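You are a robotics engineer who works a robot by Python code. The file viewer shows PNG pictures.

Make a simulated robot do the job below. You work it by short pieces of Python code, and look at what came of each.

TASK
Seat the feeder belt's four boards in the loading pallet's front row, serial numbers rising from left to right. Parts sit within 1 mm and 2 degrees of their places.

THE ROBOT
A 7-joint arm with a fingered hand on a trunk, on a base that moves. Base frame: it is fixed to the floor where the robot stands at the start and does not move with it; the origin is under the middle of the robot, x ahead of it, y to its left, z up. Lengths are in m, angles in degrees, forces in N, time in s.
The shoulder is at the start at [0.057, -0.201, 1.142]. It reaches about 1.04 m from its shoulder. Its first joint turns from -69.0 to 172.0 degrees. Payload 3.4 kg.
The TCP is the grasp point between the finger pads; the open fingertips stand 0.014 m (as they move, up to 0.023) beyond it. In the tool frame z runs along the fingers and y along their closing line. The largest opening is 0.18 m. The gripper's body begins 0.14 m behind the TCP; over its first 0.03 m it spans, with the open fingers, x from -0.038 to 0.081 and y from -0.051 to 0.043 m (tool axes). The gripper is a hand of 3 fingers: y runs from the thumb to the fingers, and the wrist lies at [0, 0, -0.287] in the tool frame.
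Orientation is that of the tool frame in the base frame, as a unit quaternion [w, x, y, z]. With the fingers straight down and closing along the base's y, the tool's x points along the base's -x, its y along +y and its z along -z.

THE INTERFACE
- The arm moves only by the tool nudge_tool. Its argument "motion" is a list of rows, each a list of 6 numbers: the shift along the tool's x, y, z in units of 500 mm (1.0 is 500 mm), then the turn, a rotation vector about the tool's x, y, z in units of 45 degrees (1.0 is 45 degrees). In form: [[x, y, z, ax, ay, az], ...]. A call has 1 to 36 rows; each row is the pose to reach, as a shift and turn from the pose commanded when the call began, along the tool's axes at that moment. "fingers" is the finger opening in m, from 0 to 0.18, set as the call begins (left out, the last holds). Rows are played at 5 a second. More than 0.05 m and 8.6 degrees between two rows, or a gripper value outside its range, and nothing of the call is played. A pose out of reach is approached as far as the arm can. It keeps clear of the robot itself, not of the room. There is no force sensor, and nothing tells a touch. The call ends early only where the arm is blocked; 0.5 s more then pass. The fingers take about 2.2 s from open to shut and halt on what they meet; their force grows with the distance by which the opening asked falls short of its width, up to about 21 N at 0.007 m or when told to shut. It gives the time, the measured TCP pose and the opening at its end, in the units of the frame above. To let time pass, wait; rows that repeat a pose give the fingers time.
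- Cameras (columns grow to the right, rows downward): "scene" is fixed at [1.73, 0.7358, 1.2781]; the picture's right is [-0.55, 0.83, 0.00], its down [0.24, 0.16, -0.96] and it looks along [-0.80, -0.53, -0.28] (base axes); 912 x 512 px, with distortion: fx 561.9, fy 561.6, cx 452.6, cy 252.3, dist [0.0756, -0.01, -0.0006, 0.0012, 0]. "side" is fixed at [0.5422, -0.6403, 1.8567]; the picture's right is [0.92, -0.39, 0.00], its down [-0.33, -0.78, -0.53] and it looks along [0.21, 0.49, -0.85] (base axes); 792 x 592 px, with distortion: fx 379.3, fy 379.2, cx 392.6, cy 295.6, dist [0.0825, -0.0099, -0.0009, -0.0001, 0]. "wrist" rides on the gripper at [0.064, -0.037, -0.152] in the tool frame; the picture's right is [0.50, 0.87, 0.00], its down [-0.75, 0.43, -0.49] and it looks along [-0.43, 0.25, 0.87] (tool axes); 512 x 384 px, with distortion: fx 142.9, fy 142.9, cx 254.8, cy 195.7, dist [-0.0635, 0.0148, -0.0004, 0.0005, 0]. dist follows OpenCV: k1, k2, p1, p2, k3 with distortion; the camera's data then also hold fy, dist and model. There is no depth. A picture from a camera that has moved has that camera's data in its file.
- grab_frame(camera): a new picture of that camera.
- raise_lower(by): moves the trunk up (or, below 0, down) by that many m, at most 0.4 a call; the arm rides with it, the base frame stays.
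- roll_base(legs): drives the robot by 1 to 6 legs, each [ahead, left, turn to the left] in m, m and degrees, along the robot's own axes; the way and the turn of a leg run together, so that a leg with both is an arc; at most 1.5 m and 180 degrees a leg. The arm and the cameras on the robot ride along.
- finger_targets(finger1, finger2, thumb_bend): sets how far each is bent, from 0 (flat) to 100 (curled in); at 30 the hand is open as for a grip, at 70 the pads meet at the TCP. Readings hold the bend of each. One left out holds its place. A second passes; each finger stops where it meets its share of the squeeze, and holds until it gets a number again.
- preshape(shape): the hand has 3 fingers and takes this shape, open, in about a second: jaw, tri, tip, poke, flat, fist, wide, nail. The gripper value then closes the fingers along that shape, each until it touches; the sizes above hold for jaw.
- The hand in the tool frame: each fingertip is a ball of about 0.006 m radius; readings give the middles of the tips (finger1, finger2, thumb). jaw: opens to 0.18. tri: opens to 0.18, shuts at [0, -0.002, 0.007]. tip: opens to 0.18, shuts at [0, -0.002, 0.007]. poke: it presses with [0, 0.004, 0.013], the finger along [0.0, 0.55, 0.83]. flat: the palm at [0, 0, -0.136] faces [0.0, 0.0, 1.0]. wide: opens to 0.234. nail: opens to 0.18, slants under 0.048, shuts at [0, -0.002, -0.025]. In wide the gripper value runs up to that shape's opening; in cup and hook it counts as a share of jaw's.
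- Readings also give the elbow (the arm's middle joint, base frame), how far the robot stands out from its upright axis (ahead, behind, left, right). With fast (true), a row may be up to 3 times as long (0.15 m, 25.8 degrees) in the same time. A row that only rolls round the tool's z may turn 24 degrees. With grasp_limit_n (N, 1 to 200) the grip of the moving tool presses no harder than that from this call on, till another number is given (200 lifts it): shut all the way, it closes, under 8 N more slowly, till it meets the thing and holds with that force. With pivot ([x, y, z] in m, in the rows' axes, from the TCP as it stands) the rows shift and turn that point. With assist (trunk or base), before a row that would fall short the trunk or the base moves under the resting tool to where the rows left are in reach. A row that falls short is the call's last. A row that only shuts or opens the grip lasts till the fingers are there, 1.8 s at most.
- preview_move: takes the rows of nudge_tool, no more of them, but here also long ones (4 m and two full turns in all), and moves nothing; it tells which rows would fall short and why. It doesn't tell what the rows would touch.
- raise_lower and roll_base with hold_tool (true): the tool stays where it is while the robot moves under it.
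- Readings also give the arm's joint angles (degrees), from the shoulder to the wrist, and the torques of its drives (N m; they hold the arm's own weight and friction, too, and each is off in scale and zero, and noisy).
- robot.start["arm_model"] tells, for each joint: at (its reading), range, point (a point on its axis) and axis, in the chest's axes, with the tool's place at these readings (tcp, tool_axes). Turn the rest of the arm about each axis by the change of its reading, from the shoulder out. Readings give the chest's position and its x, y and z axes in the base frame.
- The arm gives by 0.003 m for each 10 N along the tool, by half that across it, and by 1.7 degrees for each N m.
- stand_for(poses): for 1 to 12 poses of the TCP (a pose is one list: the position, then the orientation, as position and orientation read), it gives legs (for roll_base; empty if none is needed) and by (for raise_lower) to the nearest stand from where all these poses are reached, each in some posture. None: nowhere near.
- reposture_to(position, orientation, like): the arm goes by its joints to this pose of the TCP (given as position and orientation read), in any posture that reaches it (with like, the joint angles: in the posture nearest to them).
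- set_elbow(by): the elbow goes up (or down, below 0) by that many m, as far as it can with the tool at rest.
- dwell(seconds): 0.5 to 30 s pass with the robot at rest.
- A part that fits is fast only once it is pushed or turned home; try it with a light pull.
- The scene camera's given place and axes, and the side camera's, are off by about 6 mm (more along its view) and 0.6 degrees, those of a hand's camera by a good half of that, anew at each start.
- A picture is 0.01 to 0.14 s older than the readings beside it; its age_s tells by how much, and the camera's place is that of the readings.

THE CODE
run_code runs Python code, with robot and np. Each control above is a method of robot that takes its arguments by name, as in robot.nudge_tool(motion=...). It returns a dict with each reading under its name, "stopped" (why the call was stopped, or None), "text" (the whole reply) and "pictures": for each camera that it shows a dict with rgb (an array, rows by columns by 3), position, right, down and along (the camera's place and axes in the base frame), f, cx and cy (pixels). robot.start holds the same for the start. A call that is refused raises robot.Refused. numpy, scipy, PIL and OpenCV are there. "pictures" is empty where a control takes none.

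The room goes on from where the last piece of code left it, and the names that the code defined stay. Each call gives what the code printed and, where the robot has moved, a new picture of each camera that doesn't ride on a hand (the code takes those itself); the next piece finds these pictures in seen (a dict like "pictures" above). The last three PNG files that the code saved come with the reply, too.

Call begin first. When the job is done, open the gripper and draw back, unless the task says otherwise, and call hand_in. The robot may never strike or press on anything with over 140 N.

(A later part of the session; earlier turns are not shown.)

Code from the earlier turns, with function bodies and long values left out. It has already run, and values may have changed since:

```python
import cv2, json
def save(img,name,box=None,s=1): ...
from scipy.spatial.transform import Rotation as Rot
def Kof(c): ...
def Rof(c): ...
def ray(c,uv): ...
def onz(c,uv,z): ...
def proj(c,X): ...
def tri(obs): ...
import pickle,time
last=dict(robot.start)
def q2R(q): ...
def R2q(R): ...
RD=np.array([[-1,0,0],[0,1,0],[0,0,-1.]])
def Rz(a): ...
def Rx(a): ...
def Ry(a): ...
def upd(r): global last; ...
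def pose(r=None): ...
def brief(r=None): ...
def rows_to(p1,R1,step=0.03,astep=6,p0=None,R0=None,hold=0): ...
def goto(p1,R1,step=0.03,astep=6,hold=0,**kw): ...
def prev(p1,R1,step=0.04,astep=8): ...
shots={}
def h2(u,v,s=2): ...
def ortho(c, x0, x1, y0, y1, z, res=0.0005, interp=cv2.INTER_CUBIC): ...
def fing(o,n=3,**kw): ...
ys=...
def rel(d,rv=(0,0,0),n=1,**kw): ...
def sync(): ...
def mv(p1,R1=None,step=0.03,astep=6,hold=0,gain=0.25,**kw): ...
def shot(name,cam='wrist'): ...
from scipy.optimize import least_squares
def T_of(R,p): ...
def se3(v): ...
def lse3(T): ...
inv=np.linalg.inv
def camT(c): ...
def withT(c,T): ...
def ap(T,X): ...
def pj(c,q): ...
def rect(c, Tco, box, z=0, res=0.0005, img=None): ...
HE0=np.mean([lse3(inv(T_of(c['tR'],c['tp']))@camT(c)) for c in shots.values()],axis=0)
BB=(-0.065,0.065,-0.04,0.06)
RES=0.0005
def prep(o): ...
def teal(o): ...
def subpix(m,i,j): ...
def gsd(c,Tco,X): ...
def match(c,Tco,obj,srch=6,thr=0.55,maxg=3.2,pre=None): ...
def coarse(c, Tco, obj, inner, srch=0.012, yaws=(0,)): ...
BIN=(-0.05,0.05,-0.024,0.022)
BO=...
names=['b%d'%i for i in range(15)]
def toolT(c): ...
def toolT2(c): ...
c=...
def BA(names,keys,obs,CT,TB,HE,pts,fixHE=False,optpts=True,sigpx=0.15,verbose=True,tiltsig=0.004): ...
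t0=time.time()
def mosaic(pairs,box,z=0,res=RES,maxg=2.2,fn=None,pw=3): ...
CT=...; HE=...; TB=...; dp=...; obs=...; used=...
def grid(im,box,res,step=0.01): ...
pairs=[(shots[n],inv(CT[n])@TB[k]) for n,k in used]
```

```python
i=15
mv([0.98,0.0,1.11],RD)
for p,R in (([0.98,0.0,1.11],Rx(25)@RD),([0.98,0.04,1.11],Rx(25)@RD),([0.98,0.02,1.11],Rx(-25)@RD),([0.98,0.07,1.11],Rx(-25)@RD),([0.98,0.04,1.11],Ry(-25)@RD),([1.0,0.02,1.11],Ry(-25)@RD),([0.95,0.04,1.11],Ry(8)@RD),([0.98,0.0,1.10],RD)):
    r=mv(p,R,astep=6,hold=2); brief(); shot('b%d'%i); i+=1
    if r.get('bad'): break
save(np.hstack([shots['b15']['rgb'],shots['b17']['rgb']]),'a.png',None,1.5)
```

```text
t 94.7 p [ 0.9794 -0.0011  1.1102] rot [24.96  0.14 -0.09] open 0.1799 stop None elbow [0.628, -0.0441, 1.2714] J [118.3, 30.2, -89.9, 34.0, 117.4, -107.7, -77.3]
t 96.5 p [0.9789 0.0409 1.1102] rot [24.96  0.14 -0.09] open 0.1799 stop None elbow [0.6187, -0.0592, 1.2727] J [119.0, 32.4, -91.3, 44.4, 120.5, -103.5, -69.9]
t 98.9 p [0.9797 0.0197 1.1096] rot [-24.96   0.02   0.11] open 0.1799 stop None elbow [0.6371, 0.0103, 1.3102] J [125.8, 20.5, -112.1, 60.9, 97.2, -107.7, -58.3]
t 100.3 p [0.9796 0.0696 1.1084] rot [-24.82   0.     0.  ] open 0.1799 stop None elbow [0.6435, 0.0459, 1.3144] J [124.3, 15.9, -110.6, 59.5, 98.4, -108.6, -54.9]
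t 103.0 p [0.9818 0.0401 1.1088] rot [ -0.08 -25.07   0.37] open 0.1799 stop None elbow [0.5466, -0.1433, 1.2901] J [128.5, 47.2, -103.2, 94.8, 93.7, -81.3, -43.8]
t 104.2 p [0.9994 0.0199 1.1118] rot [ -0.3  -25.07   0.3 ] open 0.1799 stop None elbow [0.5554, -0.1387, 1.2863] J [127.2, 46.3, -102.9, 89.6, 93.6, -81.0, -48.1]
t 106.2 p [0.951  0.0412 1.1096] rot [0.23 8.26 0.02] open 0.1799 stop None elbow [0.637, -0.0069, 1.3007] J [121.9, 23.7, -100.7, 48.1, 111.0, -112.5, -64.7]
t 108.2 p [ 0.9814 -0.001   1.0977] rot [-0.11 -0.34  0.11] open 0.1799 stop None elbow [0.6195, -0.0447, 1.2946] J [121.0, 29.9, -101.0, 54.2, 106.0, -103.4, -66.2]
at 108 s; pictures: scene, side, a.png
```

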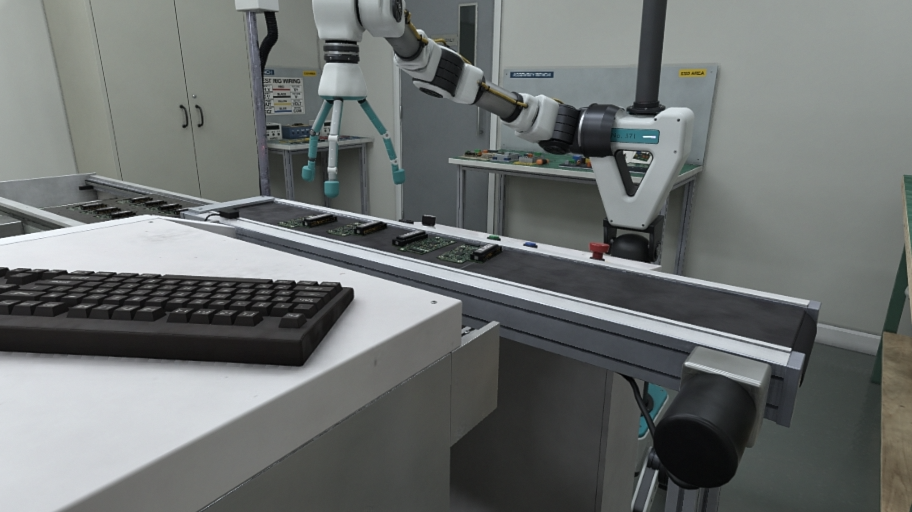

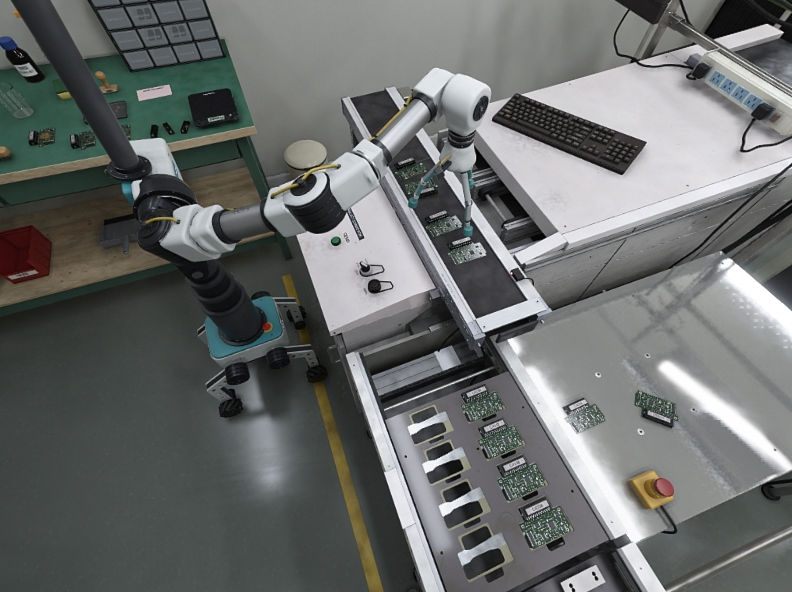

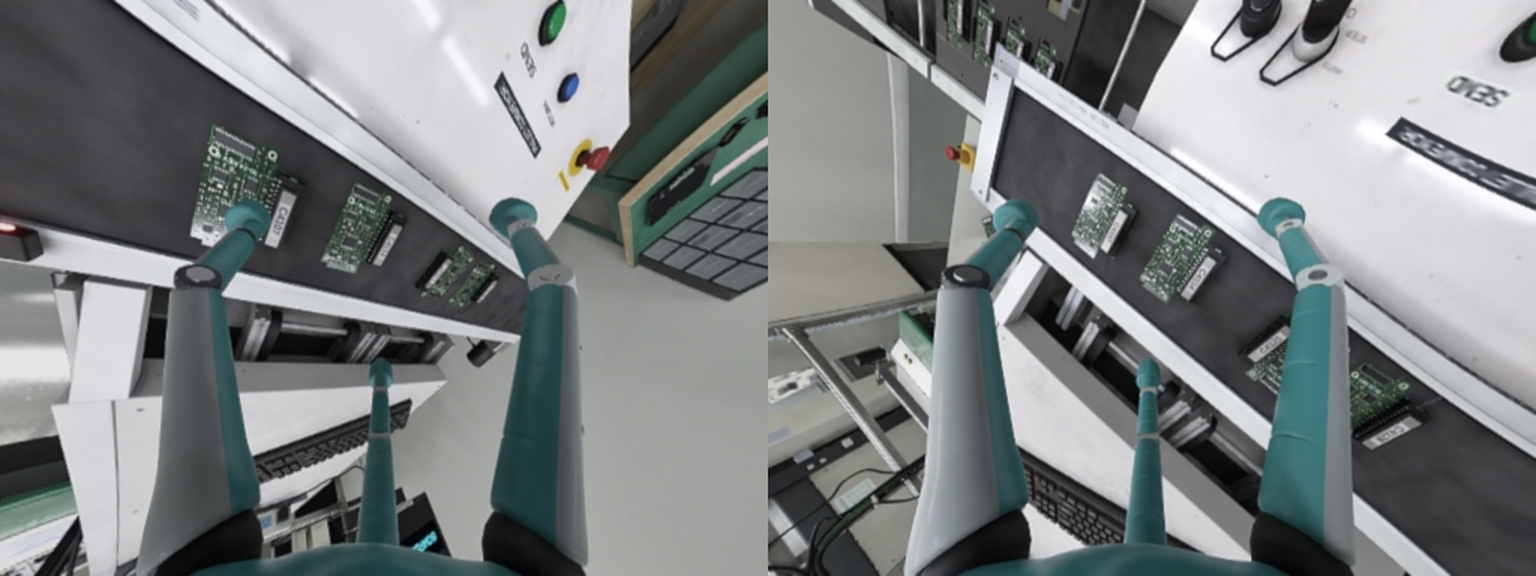

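```python
new=['b%d'%i for i in range(15,23)]
for n in new:
    c=shots[n]; CT[n]=toolT2(c)@HE; s=''
    for k in TB:
        Tco=inv(CT[n])@TB[k]
        if gsd(c,Tco,np.zeros(3))>2.8: continue
        sc_,T=coarse(c,Tco,BO,BIN,srch=0.006)
        if sc_<0.35: continue
        m=match(c,T,BO,4,thr=0.65,maxg=2.8); s+=' %s %.2f n%d'%(k,sc_,len(m))
        if len(m)>=6: obs+=[(n,k,a,uv,q) for a,uv,q in m]
    print(n,s)
names=names+new
for it in range(2): CT,TB,HE,s,dp=BA(names,list(TB),obs,CT,TB,HE,BO['pts'])
BO['p3']=BO['pts']*(1+s)+dp
for n in names: print(n,np.round(lse3(inv(toolT2(shots[n]))@CT[n]@inv(HE))*np.array([1000]*3+[57.3]*3),2))
used=sorted(set((o[0],o[1]) for o in obs))
pairs=[(shots[n],inv(CT[n])@TB[k]) for n,k in used]
def gam(m): return 255*np.clip(m/140,0,1)**0.8
bx=(-0.05,0.05,0.015,0.06)
save(np.hstack([grid(gam(mosaic(pairs,bx,z,0.00015)),bx,0.00015,0.005) for z in (0.0,0.0085,0.0105,0.0135)]),'b.png')
```

```text
b15  07 0.73 n17 14 0.85 n31
b16  07 0.79 n25 14 0.89 n31
b17  07 0.71 n24 14 0.87 n32 21 0.47 n5 28 0.55 n13
b18  07 0.58 n12 14 0.85 n31 21 0.80 n26
b19  07 0.65 n20 14 0.80 n27
b20  07 0.72 n22 14 0.84 n28
b21  07 0.48 n4 14 0.87 n32 21 0.69 n19
b22  07 0.81 n25 14 0.89 n32
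median px 0.08926590546760949 scale -0.00036780151250121845 n 1532
HE delta (tool frame) [0.0021 0.0024 0.0042] [-0.0126 -0.2341  0.2752]
pose resid rms [0.0004 0.0004 0.0005 0.0009 0.001  0.0016]
07 [ 0.9916 -0.1057  1.0112] [ 0.02 -0.02 -2.62]
14 [0.9796 0.01   1.0111] [-0.03 -0.07  0.8 ]
21 [0.989  0.1895 1.0111] [ -0.     0.06 176.03]
28 [0.9911 0.2617 1.0111] [-0.02  0.    2.78]
median px 0.08928754714060291 scale -0.00037282504613472524 n 1532
HE delta (tool frame) [0.0021 0.0024 0.0041] [-0.0128 -0.2336  0.2732]
pose resid rms [0.0004 0.0004 0.0005 0.0009 0.001  0.0016]
07 [ 0.9916 -0.1058  1.0112] [ 0.02 -0.02 -2.62]
14 [0.9797 0.01   1.0111] [-0.02 -0.07  0.8 ]
21 [0.989  0.1895 1.0111] [ -0.     0.06 176.04]
28 [0.9911 0.2617 1.0112] [-0.02  0.    2.78]
b0 [-0.62  0.17  0.34  0.02  0.02 -0.01]
b1 [ 0.76 -0.88  0.6  -0.06  0.    0.1 ]
b2 [-0.62  0.9   0.07  0.02 -0.03  0.03]
b3 [-0.33 -0.18 -0.61 -0.03 -0.03  0.05]
b4 [ 0.41  0.16 -0.04  0.05 -0.02  0.14]
b5 [-0.37  0.15  0.55  0.06 -0.12 -0.14]
b6 [ 0.19 -0.31  0.    0.05 -0.08 -0.19]
b7 [ 0.04 -0.23 -0.86 -0.03 -0.   -0.02]
b8 [ 0.34  0.17 -0.19  0.07  0.11  0.08]
b9 [-0.4   0.23  0.09  0.09  0.08  0.09]
b10 [ 0.17 -0.04 -0.63 -0.11 -0.06  0.05]
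b11 [ 0.15  0.3   1.05  0.04 -0.   -0.05]
b12 [ 0.51 -0.26 -0.8  -0.05  0.02 -0.01]
b13 [-0.47  0.19  0.24 -0.09  0.   -0.05]
b14 [-0.02 -0.21  0.32  0.06  0.02  0.07]
b15 [-0.54  0.75  0.12 -0.04 -0.05  0.1 ]
b16 [ 0.25 -0.2  -0.05 -0.02  0.07  0.19]
b17 [ 0.01  0.6   0.28 -0.01 -0.05 -0.06]
b18 [ 0.3  -0.29  0.49 -0.01 -0.03 -0.1 ]
b19 [ 0.12 -0.32 -0.78  0.   -0.01 -0.06]
b20 [-0.09 -0.45  0.76 -0.01  0.11 -0.1 ]
b21 [ 0.24 -0.32 -0.67 -0.03  0.03 -0.02]
b22 [ 0.05  0.15 -0.11  0.05 -0.02 -0.03]
at 108 s; pictures: b.png
```

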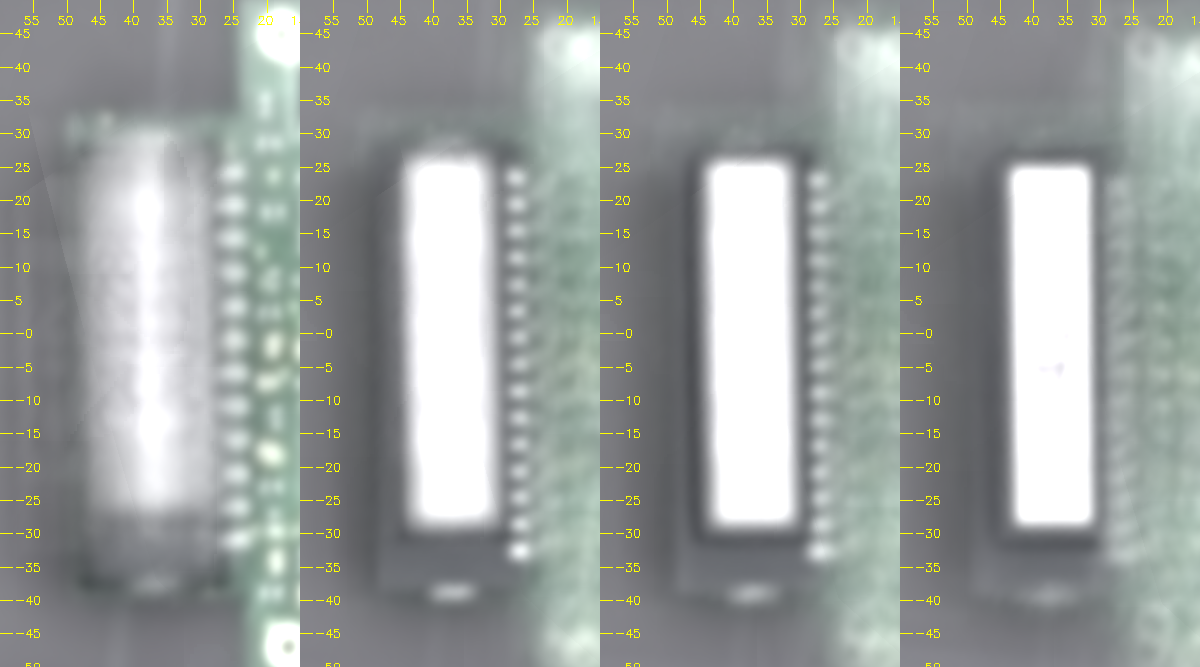

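```python
def boxe(x0,x1,y0,y1,z0,z1):
    v=np.array([[x,y,z] for x in (x0,x1) for y in (y0,y1) for z in (z0,z1)])
    return [(v[a],v[b]) for a in range(8) for b in range(a) if bin(a^b).count('1')==1]
def zoom(c,Tco,ctr,half=45,s=6,lines=(),g=None,col=(255,60,60)):
    u=pj(c,ap(Tco,ctr))[0]; u0=int(u[0]-half);v0=int(u[1]-half)
    M=np.array([[1/s,0,u0+0.5/s-0.5],[0,1/s,v0+0.5/s-0.5]])
    im=cv2.warpAffine(c['rgb'],M,(2*half*s,2*half*s),flags=cv2.INTER_CUBIC|cv2.WARP_INVERSE_MAP)
    if g: im=(255*np.clip(im/g,0,1)**0.7).astype(np.uint8)
    im=np.ascontiguousarray(im)
    for L in lines:
        a,b=L[0],L[1]; X=np.linspace(a,b,8); uv=(pj(c,ap(Tco,X))-[u0,v0]+0.5)*s-0.5
        cv2.polylines(im,[np.round(uv*8).astype(np.int32)],False,L[2] if len(L)>2 else col,1,cv2.LINE_AA,3)
    return im
conn=boxe(-0.038,0.030,0.026,0.048,0,0.009)+boxe(-0.030,0.027,0.0295,0.0445,0.009,0.0135)
r1=[];r2=[]
for n,k in (('b2','07'),('b8','28'),('b8','21')):
    T=inv(CT[n])@TB[k]
    r1.append(zoom(shots[n],T,[0,0.037,0.005],42,6,g=170)); r2.append(zoom(shots[n],T,[0,0.037,0.005],42,6,conn,g=170))
save(np.vstack([np.hstack(r1),np.hstack(r2)]),'a.png')
# fingertips in the camera
def circ(cn,r,ax=2):
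    t=np.linspace(0,2*np.pi,17); P_=np.zeros((17,3)); a,b=[i for i in range(3) if i!=ax]; P_[:,a]=r*np.cos(t);P_[:,b]=r*np.sin(t); P_+=cn
    return [(P_[i],P_[i+1]) for i in range(16)]
c=shots['f_jaw']; L=[]
for t in c['tips']:
    for ax in range(3): L+=circ(np.array(t),0.006,ax)
save(zoom(c,inv(HE),[0,0,0],55,8,L),'b.png')
```

```text
at 108 s; pictures: a.png, b.png
```

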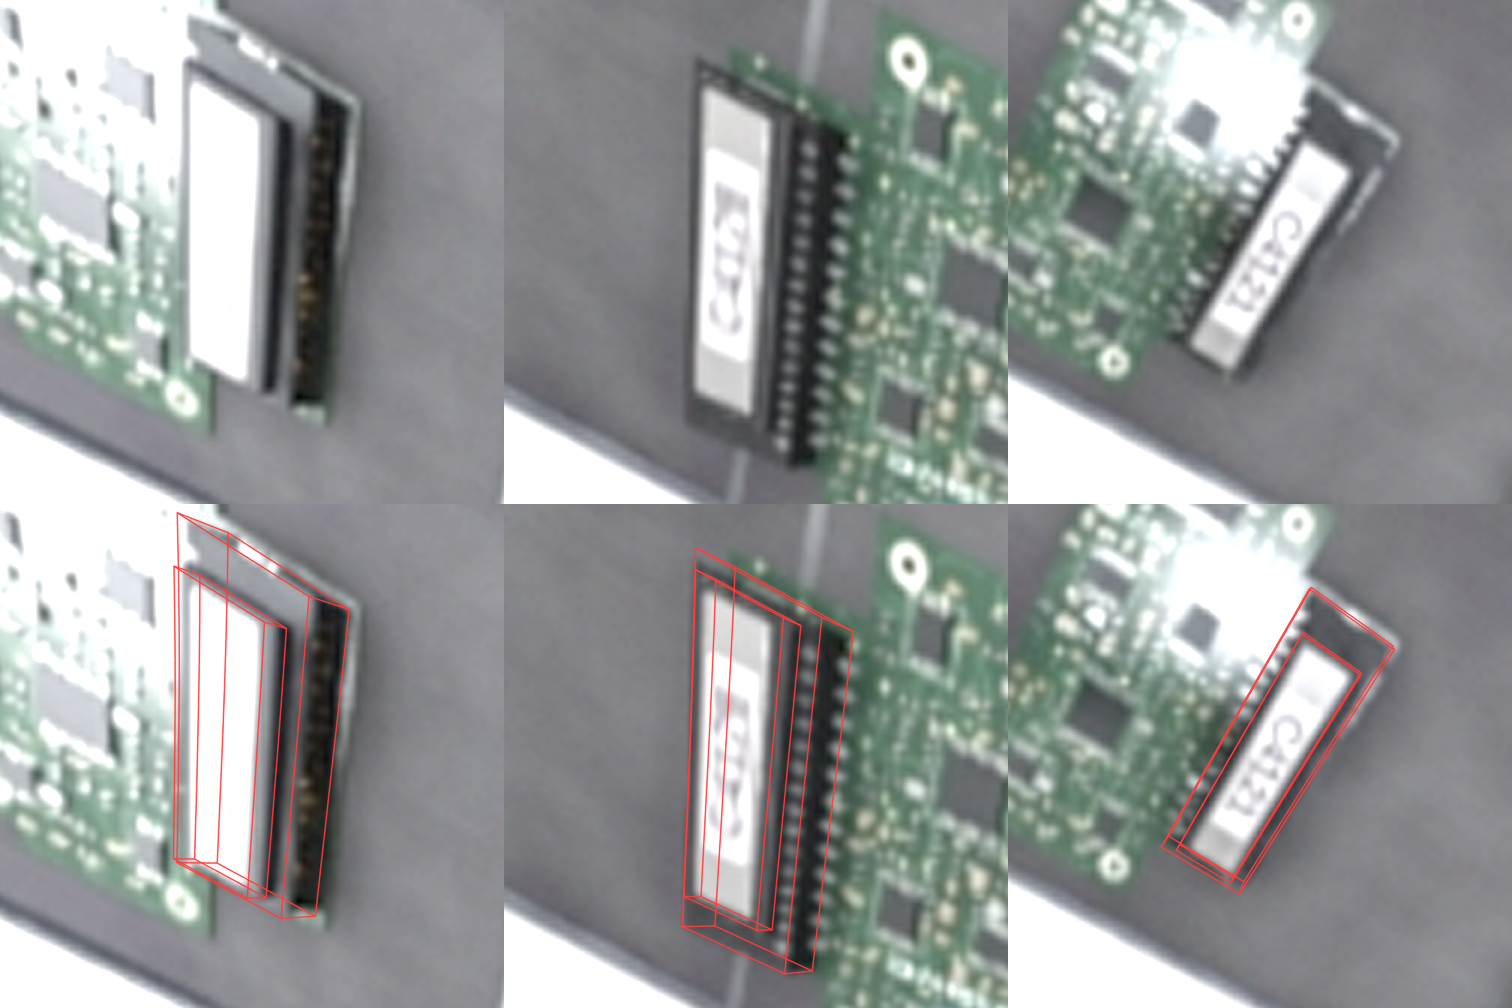

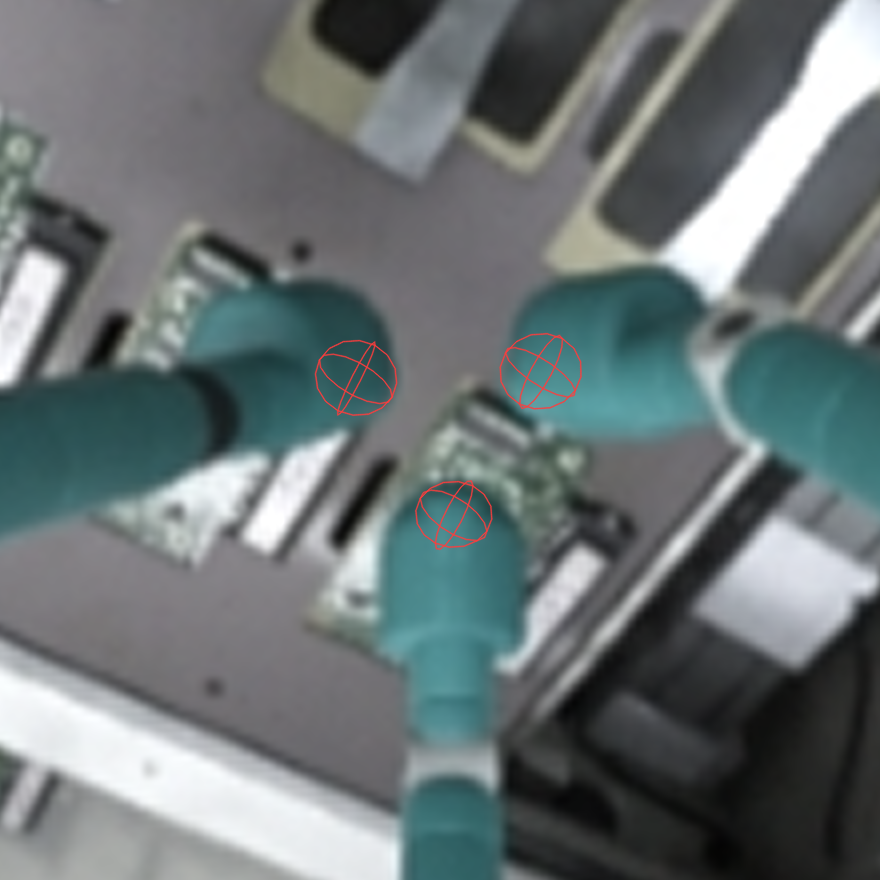

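```python
pn=['s%d'%i for i in range(8)]+['p2']
CP={n:toolT2(shots[n])@HE for n in pn}
TP={'r%d'%i:T_of(Rz(-2.6),[0.862-0.003*i,-0.467-0.0905*i,0.853]) for i in range(4)}
pobs=[]
for n in pn:
    c=shots[n]; s=''
    for k in TP:
        Tco=inv(CP[n])@TP[k]
        if gsd(c,Tco,np.zeros(3))>2.9: continue
        sc_,T=coarse(c,Tco,BO,BIN,srch=0.012,yaws=(-1,0,1))
        if sc_<0.35: continue
        m=match(c,T,BO,4,thr=0.62,maxg=2.9); s+=' %s %.2f n%d'%(k,sc_,len(m))
        if len(m)>=6: pobs+=[(n,k,a,uv,q) for a,uv,q in m]
    print(n,s)
for it in range(2): CP,TP,_,_,_=BA(pn,list(TP),pobs,CP,TP,HE,BO['p3'],fixHE=True,optpts=False)
```

```text
s0  r0 0.63 n16 r1 0.69 n25 r2 0.47 n8 r3 0.56 n16
s1  r1 0.61 n19 r2 0.66 n25 r3 0.52 n14
s2  r1 0.55 n12 r2 0.65 n22 r3 0.63 n22
s3  r2 0.63 n13 r3 0.67 n24
s4  r1 0.66 n18 r2 0.74 n28 r3 0.74 n23
s5  r0 0.70 n22 r1 0.77 n32 r2 0.79 n29 r3 0.51 n12
s6  r0 0.76 n28 r1 0.78 n31 r2 0.65 n21 r3 0.55 n19
s7  r0 0.81 n31 r1 0.78 n29 r2 0.59 n18 r3 0.54 n22
p2  r1 0.56 n10 r2 0.62 n14 r3 0.58 n15
median px 0.11567329119805457 scale 6.402215616279634e-11 n 618
HE delta (tool frame) [0.0021 0.0024 0.0041] [-0.0128 -0.2336  0.2732]
pose resid rms [0.0005 0.0005 0.0005 0.0014 0.001  0.0009]
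r0 [ 0.8674 -0.4634  0.8503] [-0.1  -0.08 -2.84]
r1 [ 0.8644 -0.5551  0.85  ] [ 0.1  -0.15 -2.77]
r2 [ 0.8611 -0.6469  0.8501] [ 0.21 -0.13 -2.69]
r3 [ 0.858  -0.7386  0.8502] [ 0.32 -0.05 -2.62]
median px 0.11567156790181393 scale 5.857170957773224e-11 n 618
HE delta (tool frame) [0.0021 0.0024 0.0041] [-0.0128 -0.2336  0.2732]
pose resid rms [0.0005 0.0005 0.0005 0.0014 0.001  0.0009]
r0 [ 0.8674 -0.4634  0.8503] [-0.1  -0.08 -2.84]
r1 [ 0.8644 -0.5551  0.85  ] [ 0.1  -0.15 -2.77]
r2 [ 0.8611 -0.6469  0.8501] [ 0.21 -0.13 -2.69]
r3 [ 0.858  -0.7386  0.8502] [ 0.32 -0.05 -2.62]
at 108 s; pictures: none, as the robot has not moved
```

```python
PF=T_of(Rz(-1.96),[0.86745,-0.4634,0.85015]); PITCH=0.09178
for k in TP: print(k,np.round(lse3(inv(PF)@TP[k])*np.array([1000]*3+[57.3]*3),2))
def PK(i,dx=0): return PF@T_of(np.eye(3),[dx,-PITCH*i,0])
bx=(-0.065,0.065,-0.04,0.06); DX=-0.150
def prs(dx,idx=range(4)): return [(shots[n],inv(CP[n])@PK(i,dx)) for n in pn for i in idx]
A=grid(mosaic(prs(0),bx,0,0.00015),bx,0.00015); B=grid(mosaic(prs(DX),bx,-0.0016,0.00015),bx,0.00015)
save(np.hstack([A,B]),'a.png')
save(np.hstack([grid(mosaic(prs(DX),bx,z,0.00025),bx,0.00025) for z in (0.001,-0.001,-0.003,-0.005)]),'b.png')
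```

```text
r0 [-0.01 -0.03  0.13 -0.1  -0.08 -0.88]
r1 [  0.05 -91.8   -0.12   0.1   -0.16  -0.81]
r2 [  -0.04 -183.64   -0.04    0.21   -0.13   -0.73]
r3 [  -0.08 -275.38    0.05    0.32   -0.05   -0.66]
at 108 s; pictures: a.png, b.png
```

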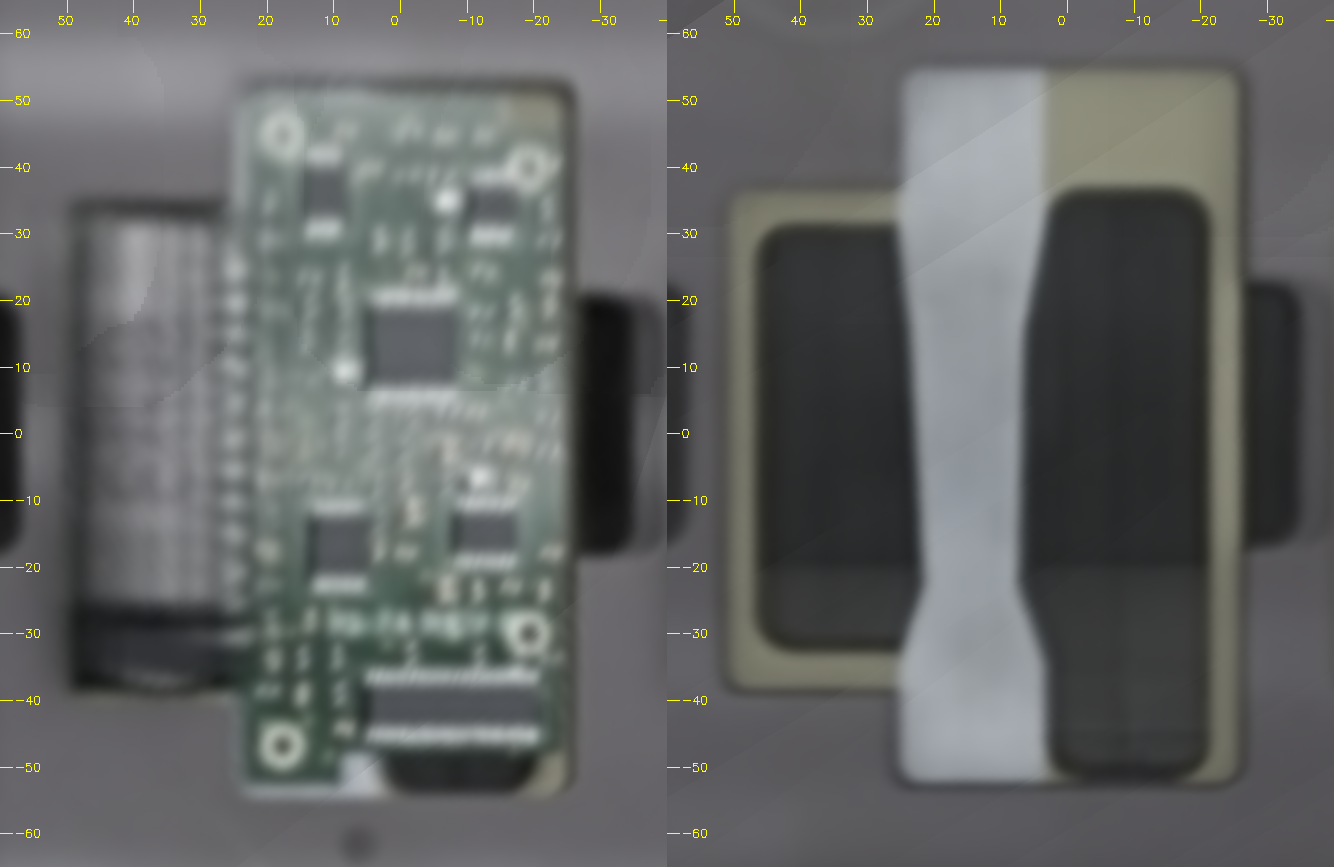

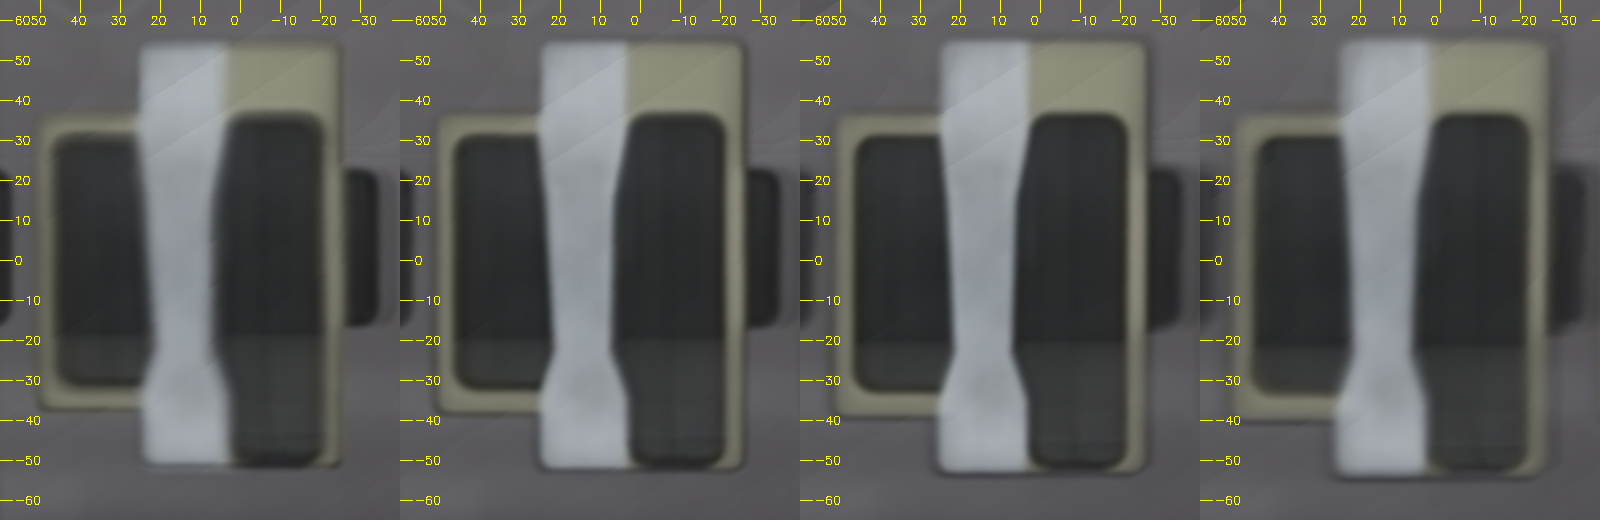

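```python
DX=-0.148; ZL=-0.002
def prepP(o):
    o=o.astype(np.float32); g=np.log(o[...,0]*0.5+o[...,1]*0.5+25)
    return cv2.GaussianBlur(g,(0,0),1.0)-cv2.GaussianBlur(g,(0,0),6)
PB=(-0.07,0.07,-0.05,0.065)
PO={'box':PB,'hp':12,'z':ZL,'prep':prepP,'pts':np.array([[x/1000,y/1000,ZL] for x,y in [(52,23),(52,3),(52,-24),(33,-20),(33,2),(31,24),(31,46),(-36,46),(-36,25),(-52,23),(-52,3),(-52,-21),(20,-28),(-18,-28)]])}
PO['tpl']=mosaic(prs(DX),PB,ZL,fn=prepP,maxg=2.0)[...,0].astype(np.float32)
YB=-0.75
def palpts(DX,P,yb,bp,pp):
    A=[ap(T_of(Rz(yb),[0,-P*i,0]),bp) for i in range(4)]+[pp+np.array([DX,-P*i,0]) for i in range(4)]
    return A
def subT(j): return T_of(Rz(YB),[0,-PITCH*j,0]) if j<4 else T_of(np.eye(3),[DX,-PITCH*(j-4),0])
def palmatch(c,Tcp,srch=4,skip=(),maxg=2.8):
    out=[]
    for j in range(8):
        if j in skip: continue
        ob=BO if j<4 else PO
        if gsd(c,Tcp@subT(j),np.zeros(3))>3.3: continue
        out+=[(j,a,uv,q) for a,uv,q in match(c,Tcp@subT(j),ob,srch,thr=0.65 if j<4 else 0.8,maxg=maxg)]
    return out
def rob(e,k=1.5):
    r=np.linalg.norm(e,axis=1,keepdims=True); return e*np.sqrt(np.log1p((r/k)**2)+1e-12)*k/(r+1e-9)
def palBA(pn,CP,PF):
    global PITCH,YB
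    O=[(i,)+m for i,n in enumerate(pn) for m in palmatch(shots[n],inv(CP[n])@PF)]
    oi=np.array([o[0] for o in O]);oj=np.array([o[1] for o in O]);oa=np.array([o[2] for o in O]);ouv=np.array([o[3] for o in O])
    N=len(pn);M=len(PO['pts']);TT=[toolT2(shots[n])@HE for n in pn];c0=shots[pn[0]]
    def unp(x): return [CP[n]@se3(x[6*i:6*i+6]) for i,n in enumerate(pn)],PF@se3(x[6*N:6*N+6]),PITCH+x[6*N+6],YB+x[6*N+7]*57.3,x[6*N+8:].reshape(M,3)
    def fun(x):
        C_,F,P_,yb,dp=unp(x); A=palpts(DX,P_,yb,BO['p3'],PO['pts']+dp)
        X=ap(F,np.array([A[j][a] for j,a in zip(oj,oa)])); Ci=np.array([inv(a) for a in C_])[oi]
        e=(pj(c0,np.einsum('nij,nj->ni',Ci[:,:3,:3],X)+Ci[:,:3,3])-ouv)/0.15
        pr=[lse3(inv(TT[i]@inv(HE))@C_[i]@inv(HE))/np.array([.0008]*3+[.002]*3) for i in range(N)]
        return np.r_[rob(e).ravel(),np.ravel(pr),(dp/[.0005,.0005,.0015]).ravel()]
    sol=least_squares(fun,np.zeros(6*N+8+3*M),x_scale=0.001,max_nfev=20)
    C_,F,PITCH,YB,dp=unp(sol.x); e=np.linalg.norm(sol.fun[:2*len(O)].reshape(-1,2),axis=1)*0.15
    print('n',(oj<4).sum(),(oj>=4).sum(),'med',np.median(e[oj<4]),np.median(e[oj>=4]),'pitch',PITCH,'yb',YB,'PF',F[:3,3],Rot.from_matrix(F[:3,:3]).as_euler('xyz',degrees=True))
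    PO['p3']=PO['pts']+dp
    for a in range(M): print(PO['pts'][a]*1000,np.round(dp[a]*1000,2),((oj>=4)&(oa==a)).sum(),np.round(np.median(e[(oj>=4)&(oa==a)]),2))
    return dict(zip(pn,C_)),F
for it in range(2):
    CP,PF=palBA(pn,CP,PF)
    if it==0: PO['tpl']=mosaic(prs(DX),PB,ZL,fn=prepP,maxg=2.0)[...,0].astype(np.float32)
```

```text
n 575 336 med 0.1198010007282325 0.16664596383285618 pitch 0.0918027948962579 yb -0.7474564070604375 PF [ 0.8674 -0.4634  0.8503] [ 0.0398 -0.0888 -1.9635]
[52. 23. -2.] [ 0.31  0.35 -0.4 ] 23 0.21
[52.  3. -2.] [ 0.27  0.15 -0.57] 23 0.14
[ 52. -24.  -2.] [ 0.03 -0.04 -0.14] 16 0.22
[ 33. -20.  -2.] [ 0.06 -0.02 -0.31] 27 0.15
[33.  2. -2.] [ 0.02 -0.11 -0.63] 27 0.14
[31. 24. -2.] [-0.08  0.05 -0.39] 26 0.16
[31. 46. -2.] [ 0.06 -0.06 -0.48] 26 0.13
[-36.  46.  -2.] [-0.03 -0.03 -0.08] 24 0.11
[-36.  25.  -2.] [0.1  0.06 0.24] 23 0.16
[-52.  23.  -2.] [-0.36  0.04 -0.31] 26 0.27
[-52.   3.  -2.] [-0.14  0.02 -0.5 ] 25 0.19
[-52. -21.  -2.] [0.28 0.06 0.03] 17 0.13
[ 20. -28.  -2.] [-0.03 -0.04 -0.08] 27 0.22
[-18. -28.  -2.] [0.65 0.14 0.09] 26 0.3
n 577 335 med 0.11816606878888515 0.16484404602761255 pitch 0.0917997883590087 yb -0.751983386107883 PF [ 0.8674 -0.4634  0.8503] [ 0.0417 -0.0816 -1.9637]
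[52. 23. -2.] [ 0.25  0.33 -0.4 ] 23 0.21
[52.  3. -2.] [ 0.22  0.11 -0.58] 23 0.13
[ 52. -24.  -2.] [-0.02 -0.09 -0.13] 16 0.22
[ 33. -20.  -2.] [ 0.02 -0.04 -0.32] 27 0.16
[33.  2. -2.] [-0.02 -0.15 -0.64] 27 0.14
[31. 24. -2.] [-0.13  0.03 -0.4 ] 26 0.16
[31. 46. -2.] [ 0.02 -0.05 -0.49] 26 0.12
[-36.  46.  -2.] [-0.   -0.05 -0.11] 24 0.11
[-36.  25.  -2.] [0.11 0.03 0.21] 23 0.16
[-52.  23.  -2.] [-0.31 -0.   -0.33] 26 0.27
[-52.   3.  -2.] [-0.11 -0.02 -0.54] 25 0.19
[-52. -21.  -2.] [ 0.25  0.01 -0.04] 17 0.12
[ 20. -28.  -2.] [-0.09 -0.07 -0.1 ] 27 0.22
[-18. -28.  -2.] [0.56 0.14 0.06] 25 0.31
at 108 s; pictures: none, as the robot has not moved
```

```python
import matplotlib; matplotlib.use('Agg'); import matplotlib.pyplot as plt
rs=0.0001; bx=(-0.065,0.065,-0.04,0.06)
xs=bx[1]-rs*np.arange(1300); ys=bx[3]-rs*np.arange(1000)
Mb=mosaic([(shots[n],inv(CT[n])@TB[k]@T_of(Rz(-YB),[0,0,0])) for n,k in used],bx,0,rs,maxg=1.9)
def near(dx,x,lim=0.05):
    out=[]
    for n in pn[:8]:
        for i in range(4):
            T=inv(CP[n])@PK(i,dx); o=inv(T)[:3,3]
            if (abs(o[0]-x[0])<lim or x[0]==9) and (abs(o[1]-x[1])<lim or x[1]==9): out.append((shots[n],T))
    return out
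Mf=mosaic(prs(DX),bx,-0.001,rs,maxg=1.9); Mr=mosaic(prs(0),bx,-0.001,rs,maxg=1.9)
def px(M,y0,y1): return M[:,(ys>y0/1e3)&(ys<y1/1e3)].mean(1)
def py(M,x0,x1): return M[(xs>x0/1e3)&(xs<x1/1e3)].mean(0)
fig,ax=plt.subplots(3,3,figsize=(16,12)); ax=ax.ravel()
spec=[('x',(-8,0),(46,58)),('x',(11,20),(-59,-47)),('x',(30,46),(27,39)),('x',(-22,-18),(46,58)),('x',(-33,-29),(14,26)),('x',(-33,-29),(-24,-12)),('y',(-46,-36),(-31,-19)),('y',(36,48),(18,30)),('y',(-30,25),(45,57))]
for a,(d,rg,lim) in zip(ax,spec):
    for M,col,lb in ((Mb,'g','board on belt'),(Mf,'r','front pocket'),(Mr,'b','back pocket')):
        v=(px(M,*rg) if d=='x' else py(M,*rg))[:,1]; t=(xs if d=='x' else ys)*1000; m=(t>lim[0])&(t<lim[1]); a.plot(t[m],v[m],col,label=lb)
    a.set_title('%s profile, other in %s'%(d,rg)); a.grid(); a.set_xticks(np.arange(lim[0],lim[1]+1))
ax[0].legend(); plt.tight_layout(); plt.savefig('a.png',dpi=80); plt.close()
ov=np.clip(0.5*Mb*1.3+0.5*Mf,0,255); save(cv2.resize(grid(ov,bx,rs),None,fx=0.8,fy=0.8,interpolation=cv2.INTER_AREA),'b.png')
```

```text
Traceback (most recent call last):
  File "code26", line 2, in <module>
    import matplotlib; matplotlib.use('Agg'); import matplotlib.pyplot as plt
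    ^^^^^^^^^^^^^^^^^
ModuleNotFoundError: No module named 'matplotlib'
at 108 s; pictures: none, as the robot has not moved
```

```python
rs=0.0001; bx=(-0.065,0.065,-0.04,0.06)
xs=bx[1]-rs*np.arange(1300); ys=bx[3]-rs*np.arange(1000)
Mb=mosaic([(shots[n],inv(CT[n])@TB[k]@T_of(Rz(-YB),[0,0,0])) for n,k in used],bx,0,rs,maxg=1.9)
Mf=mosaic(prs(DX),bx,-0.001,rs,maxg=1.9); Mr=mosaic(prs(0),bx,-0.001,rs,maxg=1.9)
def px(M,y0,y1): return M[:,(ys>y0/1e3)&(ys<y1/1e3)].mean(1)
def py(M,x0,x1): return M[(xs>x0/1e3)&(xs<x1/1e3)].mean(0)
def plot(curves,lim,title,W=480,H=330,vmax=200):
    im=np.full((H,W,3),255,np.uint8)
    for t in range(int(lim[0]),int(lim[1])+1):
        u=int((t-lim[0])/(lim[1]-lim[0])*(W-1)); cv2.line(im,(u,0),(u,H),(215,215,215),1); cv2.putText(im,str(t),(u-12,H-4),0,0.4,(0,0,0),1)
    for t,v,col in curves:
        m=(t>lim[0])&(t<lim[1]); P_=np.c_[(t[m]-lim[0])/(lim[1]-lim[0])*(W-1),H-v[m]/vmax*H]
        cv2.polylines(im,[np.round(P_*8).astype(np.int32)],False,col,1,cv2.LINE_AA,3)
    cv2.putText(im,title,(5,15),0,0.5,(0,0,0),1); cv2.rectangle(im,(0,0),(W-1,H-1),(0,0,0),1); return im
spec=[('x',(-8,0),(46,58)),('x',(11,20),(-59,-47)),('x',(30,46),(27,39)),('x',(-22,-18),(46,58)),('x',(-33,-29),(14,26)),('x',(-33,-29),(-24,-12)),('y',(-46,-36),(-31,-19)),('y',(36,48),(18,30)),('y',(-30,25),(45,57))]
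ims=[plot([((xs if d=='x' else ys)*1000,(px(M,*rg) if d=='x' else py(M,*rg))[:,1],col) for M,col in ((Mb,(0,160,0)),(Mf,(255,0,0)),(Mr,(0,0,255)))],lim,'%s profile, other in %s'%(d,rg)) for d,rg,lim in spec]
save(np.vstack([np.hstack(ims[i:i+3]) for i in (0,3,6)]),'a.png')
ov=np.clip(0.5*Mb*1.3+0.5*Mf,0,255); save(cv2.resize(grid(ov,bx,rs),None,fx=0.8,fy=0.8,interpolation=cv2.INTER_AREA),'b.png')
```

```text
at 108 s; pictures: a.png, b.png
```

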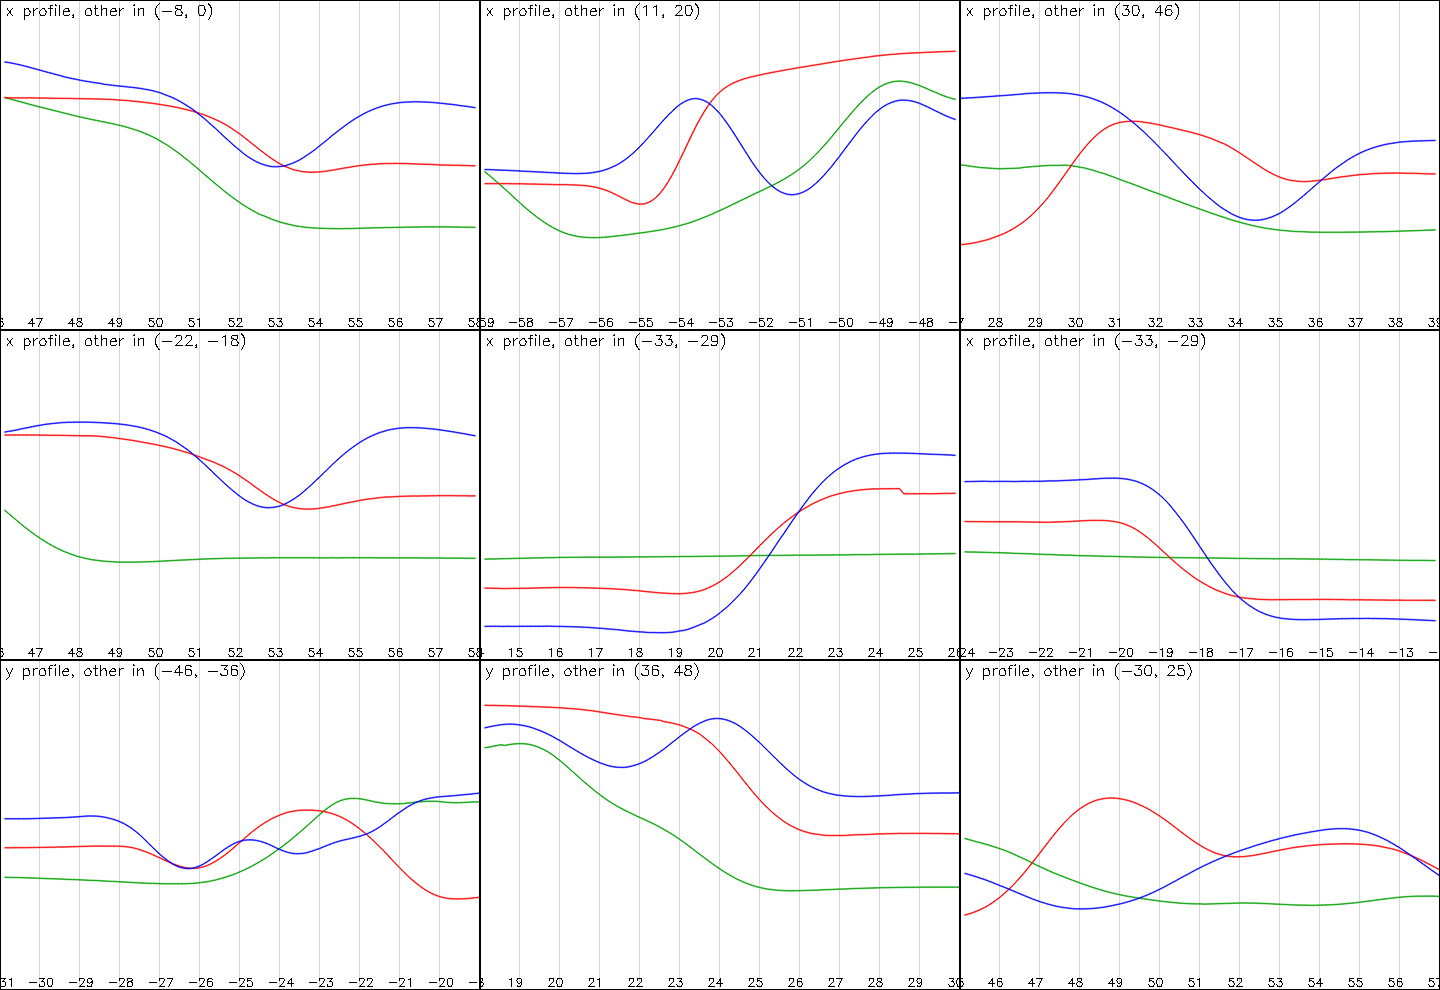

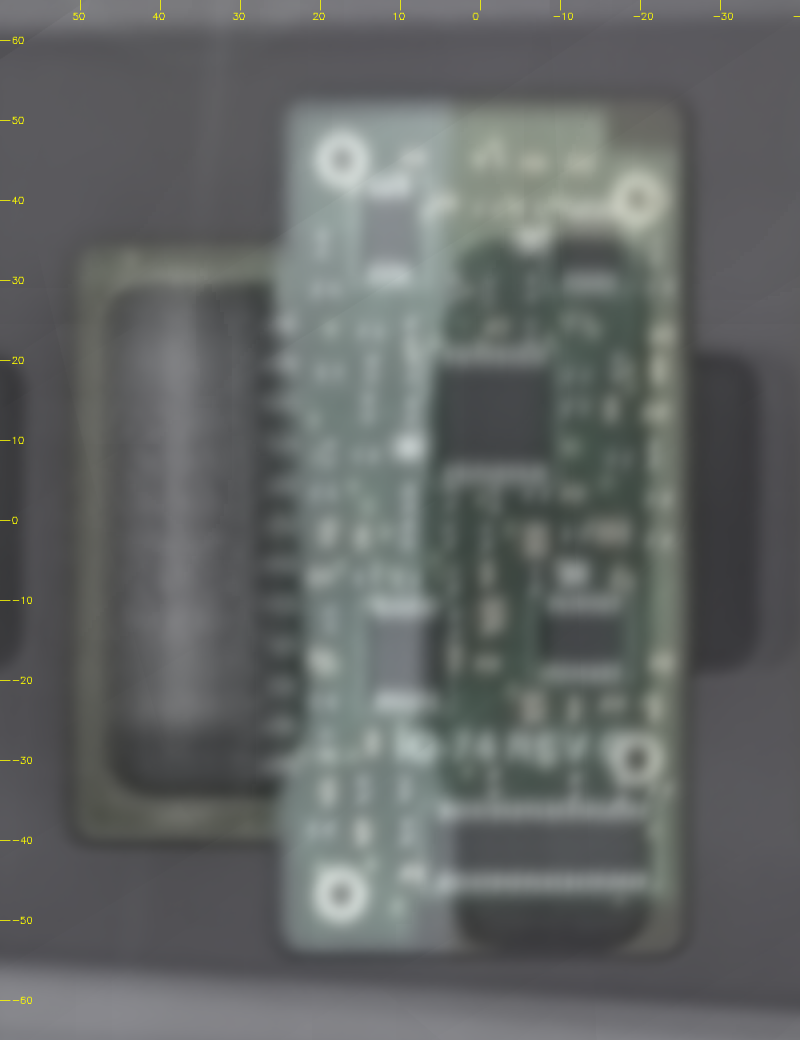

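```python
# pallet-top height from its small holes
for X0 in ([-0.062,0.0065-PITCH],[0.094,-0.039],[0.094,-0.239],[-0.232,-0.040],[-0.232,-0.239]):
    ob=[]
    for n in pn[:8]:
        c=shots[n]; T=inv(CP[n])@PF; b=(X0[0]-0.012,X0[0]+0.012,X0[1]-0.012,X0[1]+0.012)
        if gsd(c,T,np.array(X0+[0]))>2.4: continue
        o,ok=rect(c,T,b,0,0.00025)
        if not ok.all() or teal(o).any(): continue
        g=o.mean(2).astype(np.float32); d=cv2.GaussianBlur(g,(0,0),5)/cv2.GaussianBlur(g,(0,0),16); i,j=np.unravel_index(d.argmin(),d.shape); s=subpix(d,i,j)
        if s is None or d.min()>0.8: continue
        ob.append((withT(c,inv(PF)@CP[n]),pj(c,ap(T,[b[1]-s[0]*0.00025,b[3]-s[1]*0.00025,0]))[0]))
    if len(ob)>2:
        X,e=tri(ob); print(len(ob),X*1000,np.abs(e).max())
GR=T_of(Rz(-YB),[0,0,0])@T_of(RD,[-0.003,0.0428,0.0155])   # tool in board frame at grasp
Tg=TB['07']@GR; print(Tg)
mv(Tg[:3,3]+[0,0,0.03],Tg[:3,:3],fingers=0.05,hold=4); brief(); print(last['fingertips'])
c=shot('g0'); save(c['rgb'],'a.png',None,2)
sc=robot.grab_frame(camera='scene')['pictures']['scene']
save(sc['rgb'],'b.png',(275,160,365,240),10)
```

```text
5 [-232.7381  -38.2504    1.0168] 0.2
[[-0.9995  0.0325  0.0004  0.99  ]
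 [ 0.0325  0.9995  0.0004 -0.0629]
 [-0.0004  0.0004 -1.      1.0267]
 [ 0.      0.      0.      1.    ]]
t 110.1 p [ 0.9892 -0.0642  1.0572] rot [ 0.   0.  -1.6] open 0.0561 stop None elbow [0.6233, -0.0584, 1.2719] J [116.8, 32.3, -100.6, 48.9, 102.4, -101.5, -72.5]
[[0.0311, 0.0172, 0.0065], [-0.0305, 0.0174, 0.0068], [0.0008, -0.0336, 0.0063]]
at 110 s; pictures: scene, side, a.png, b.png
```

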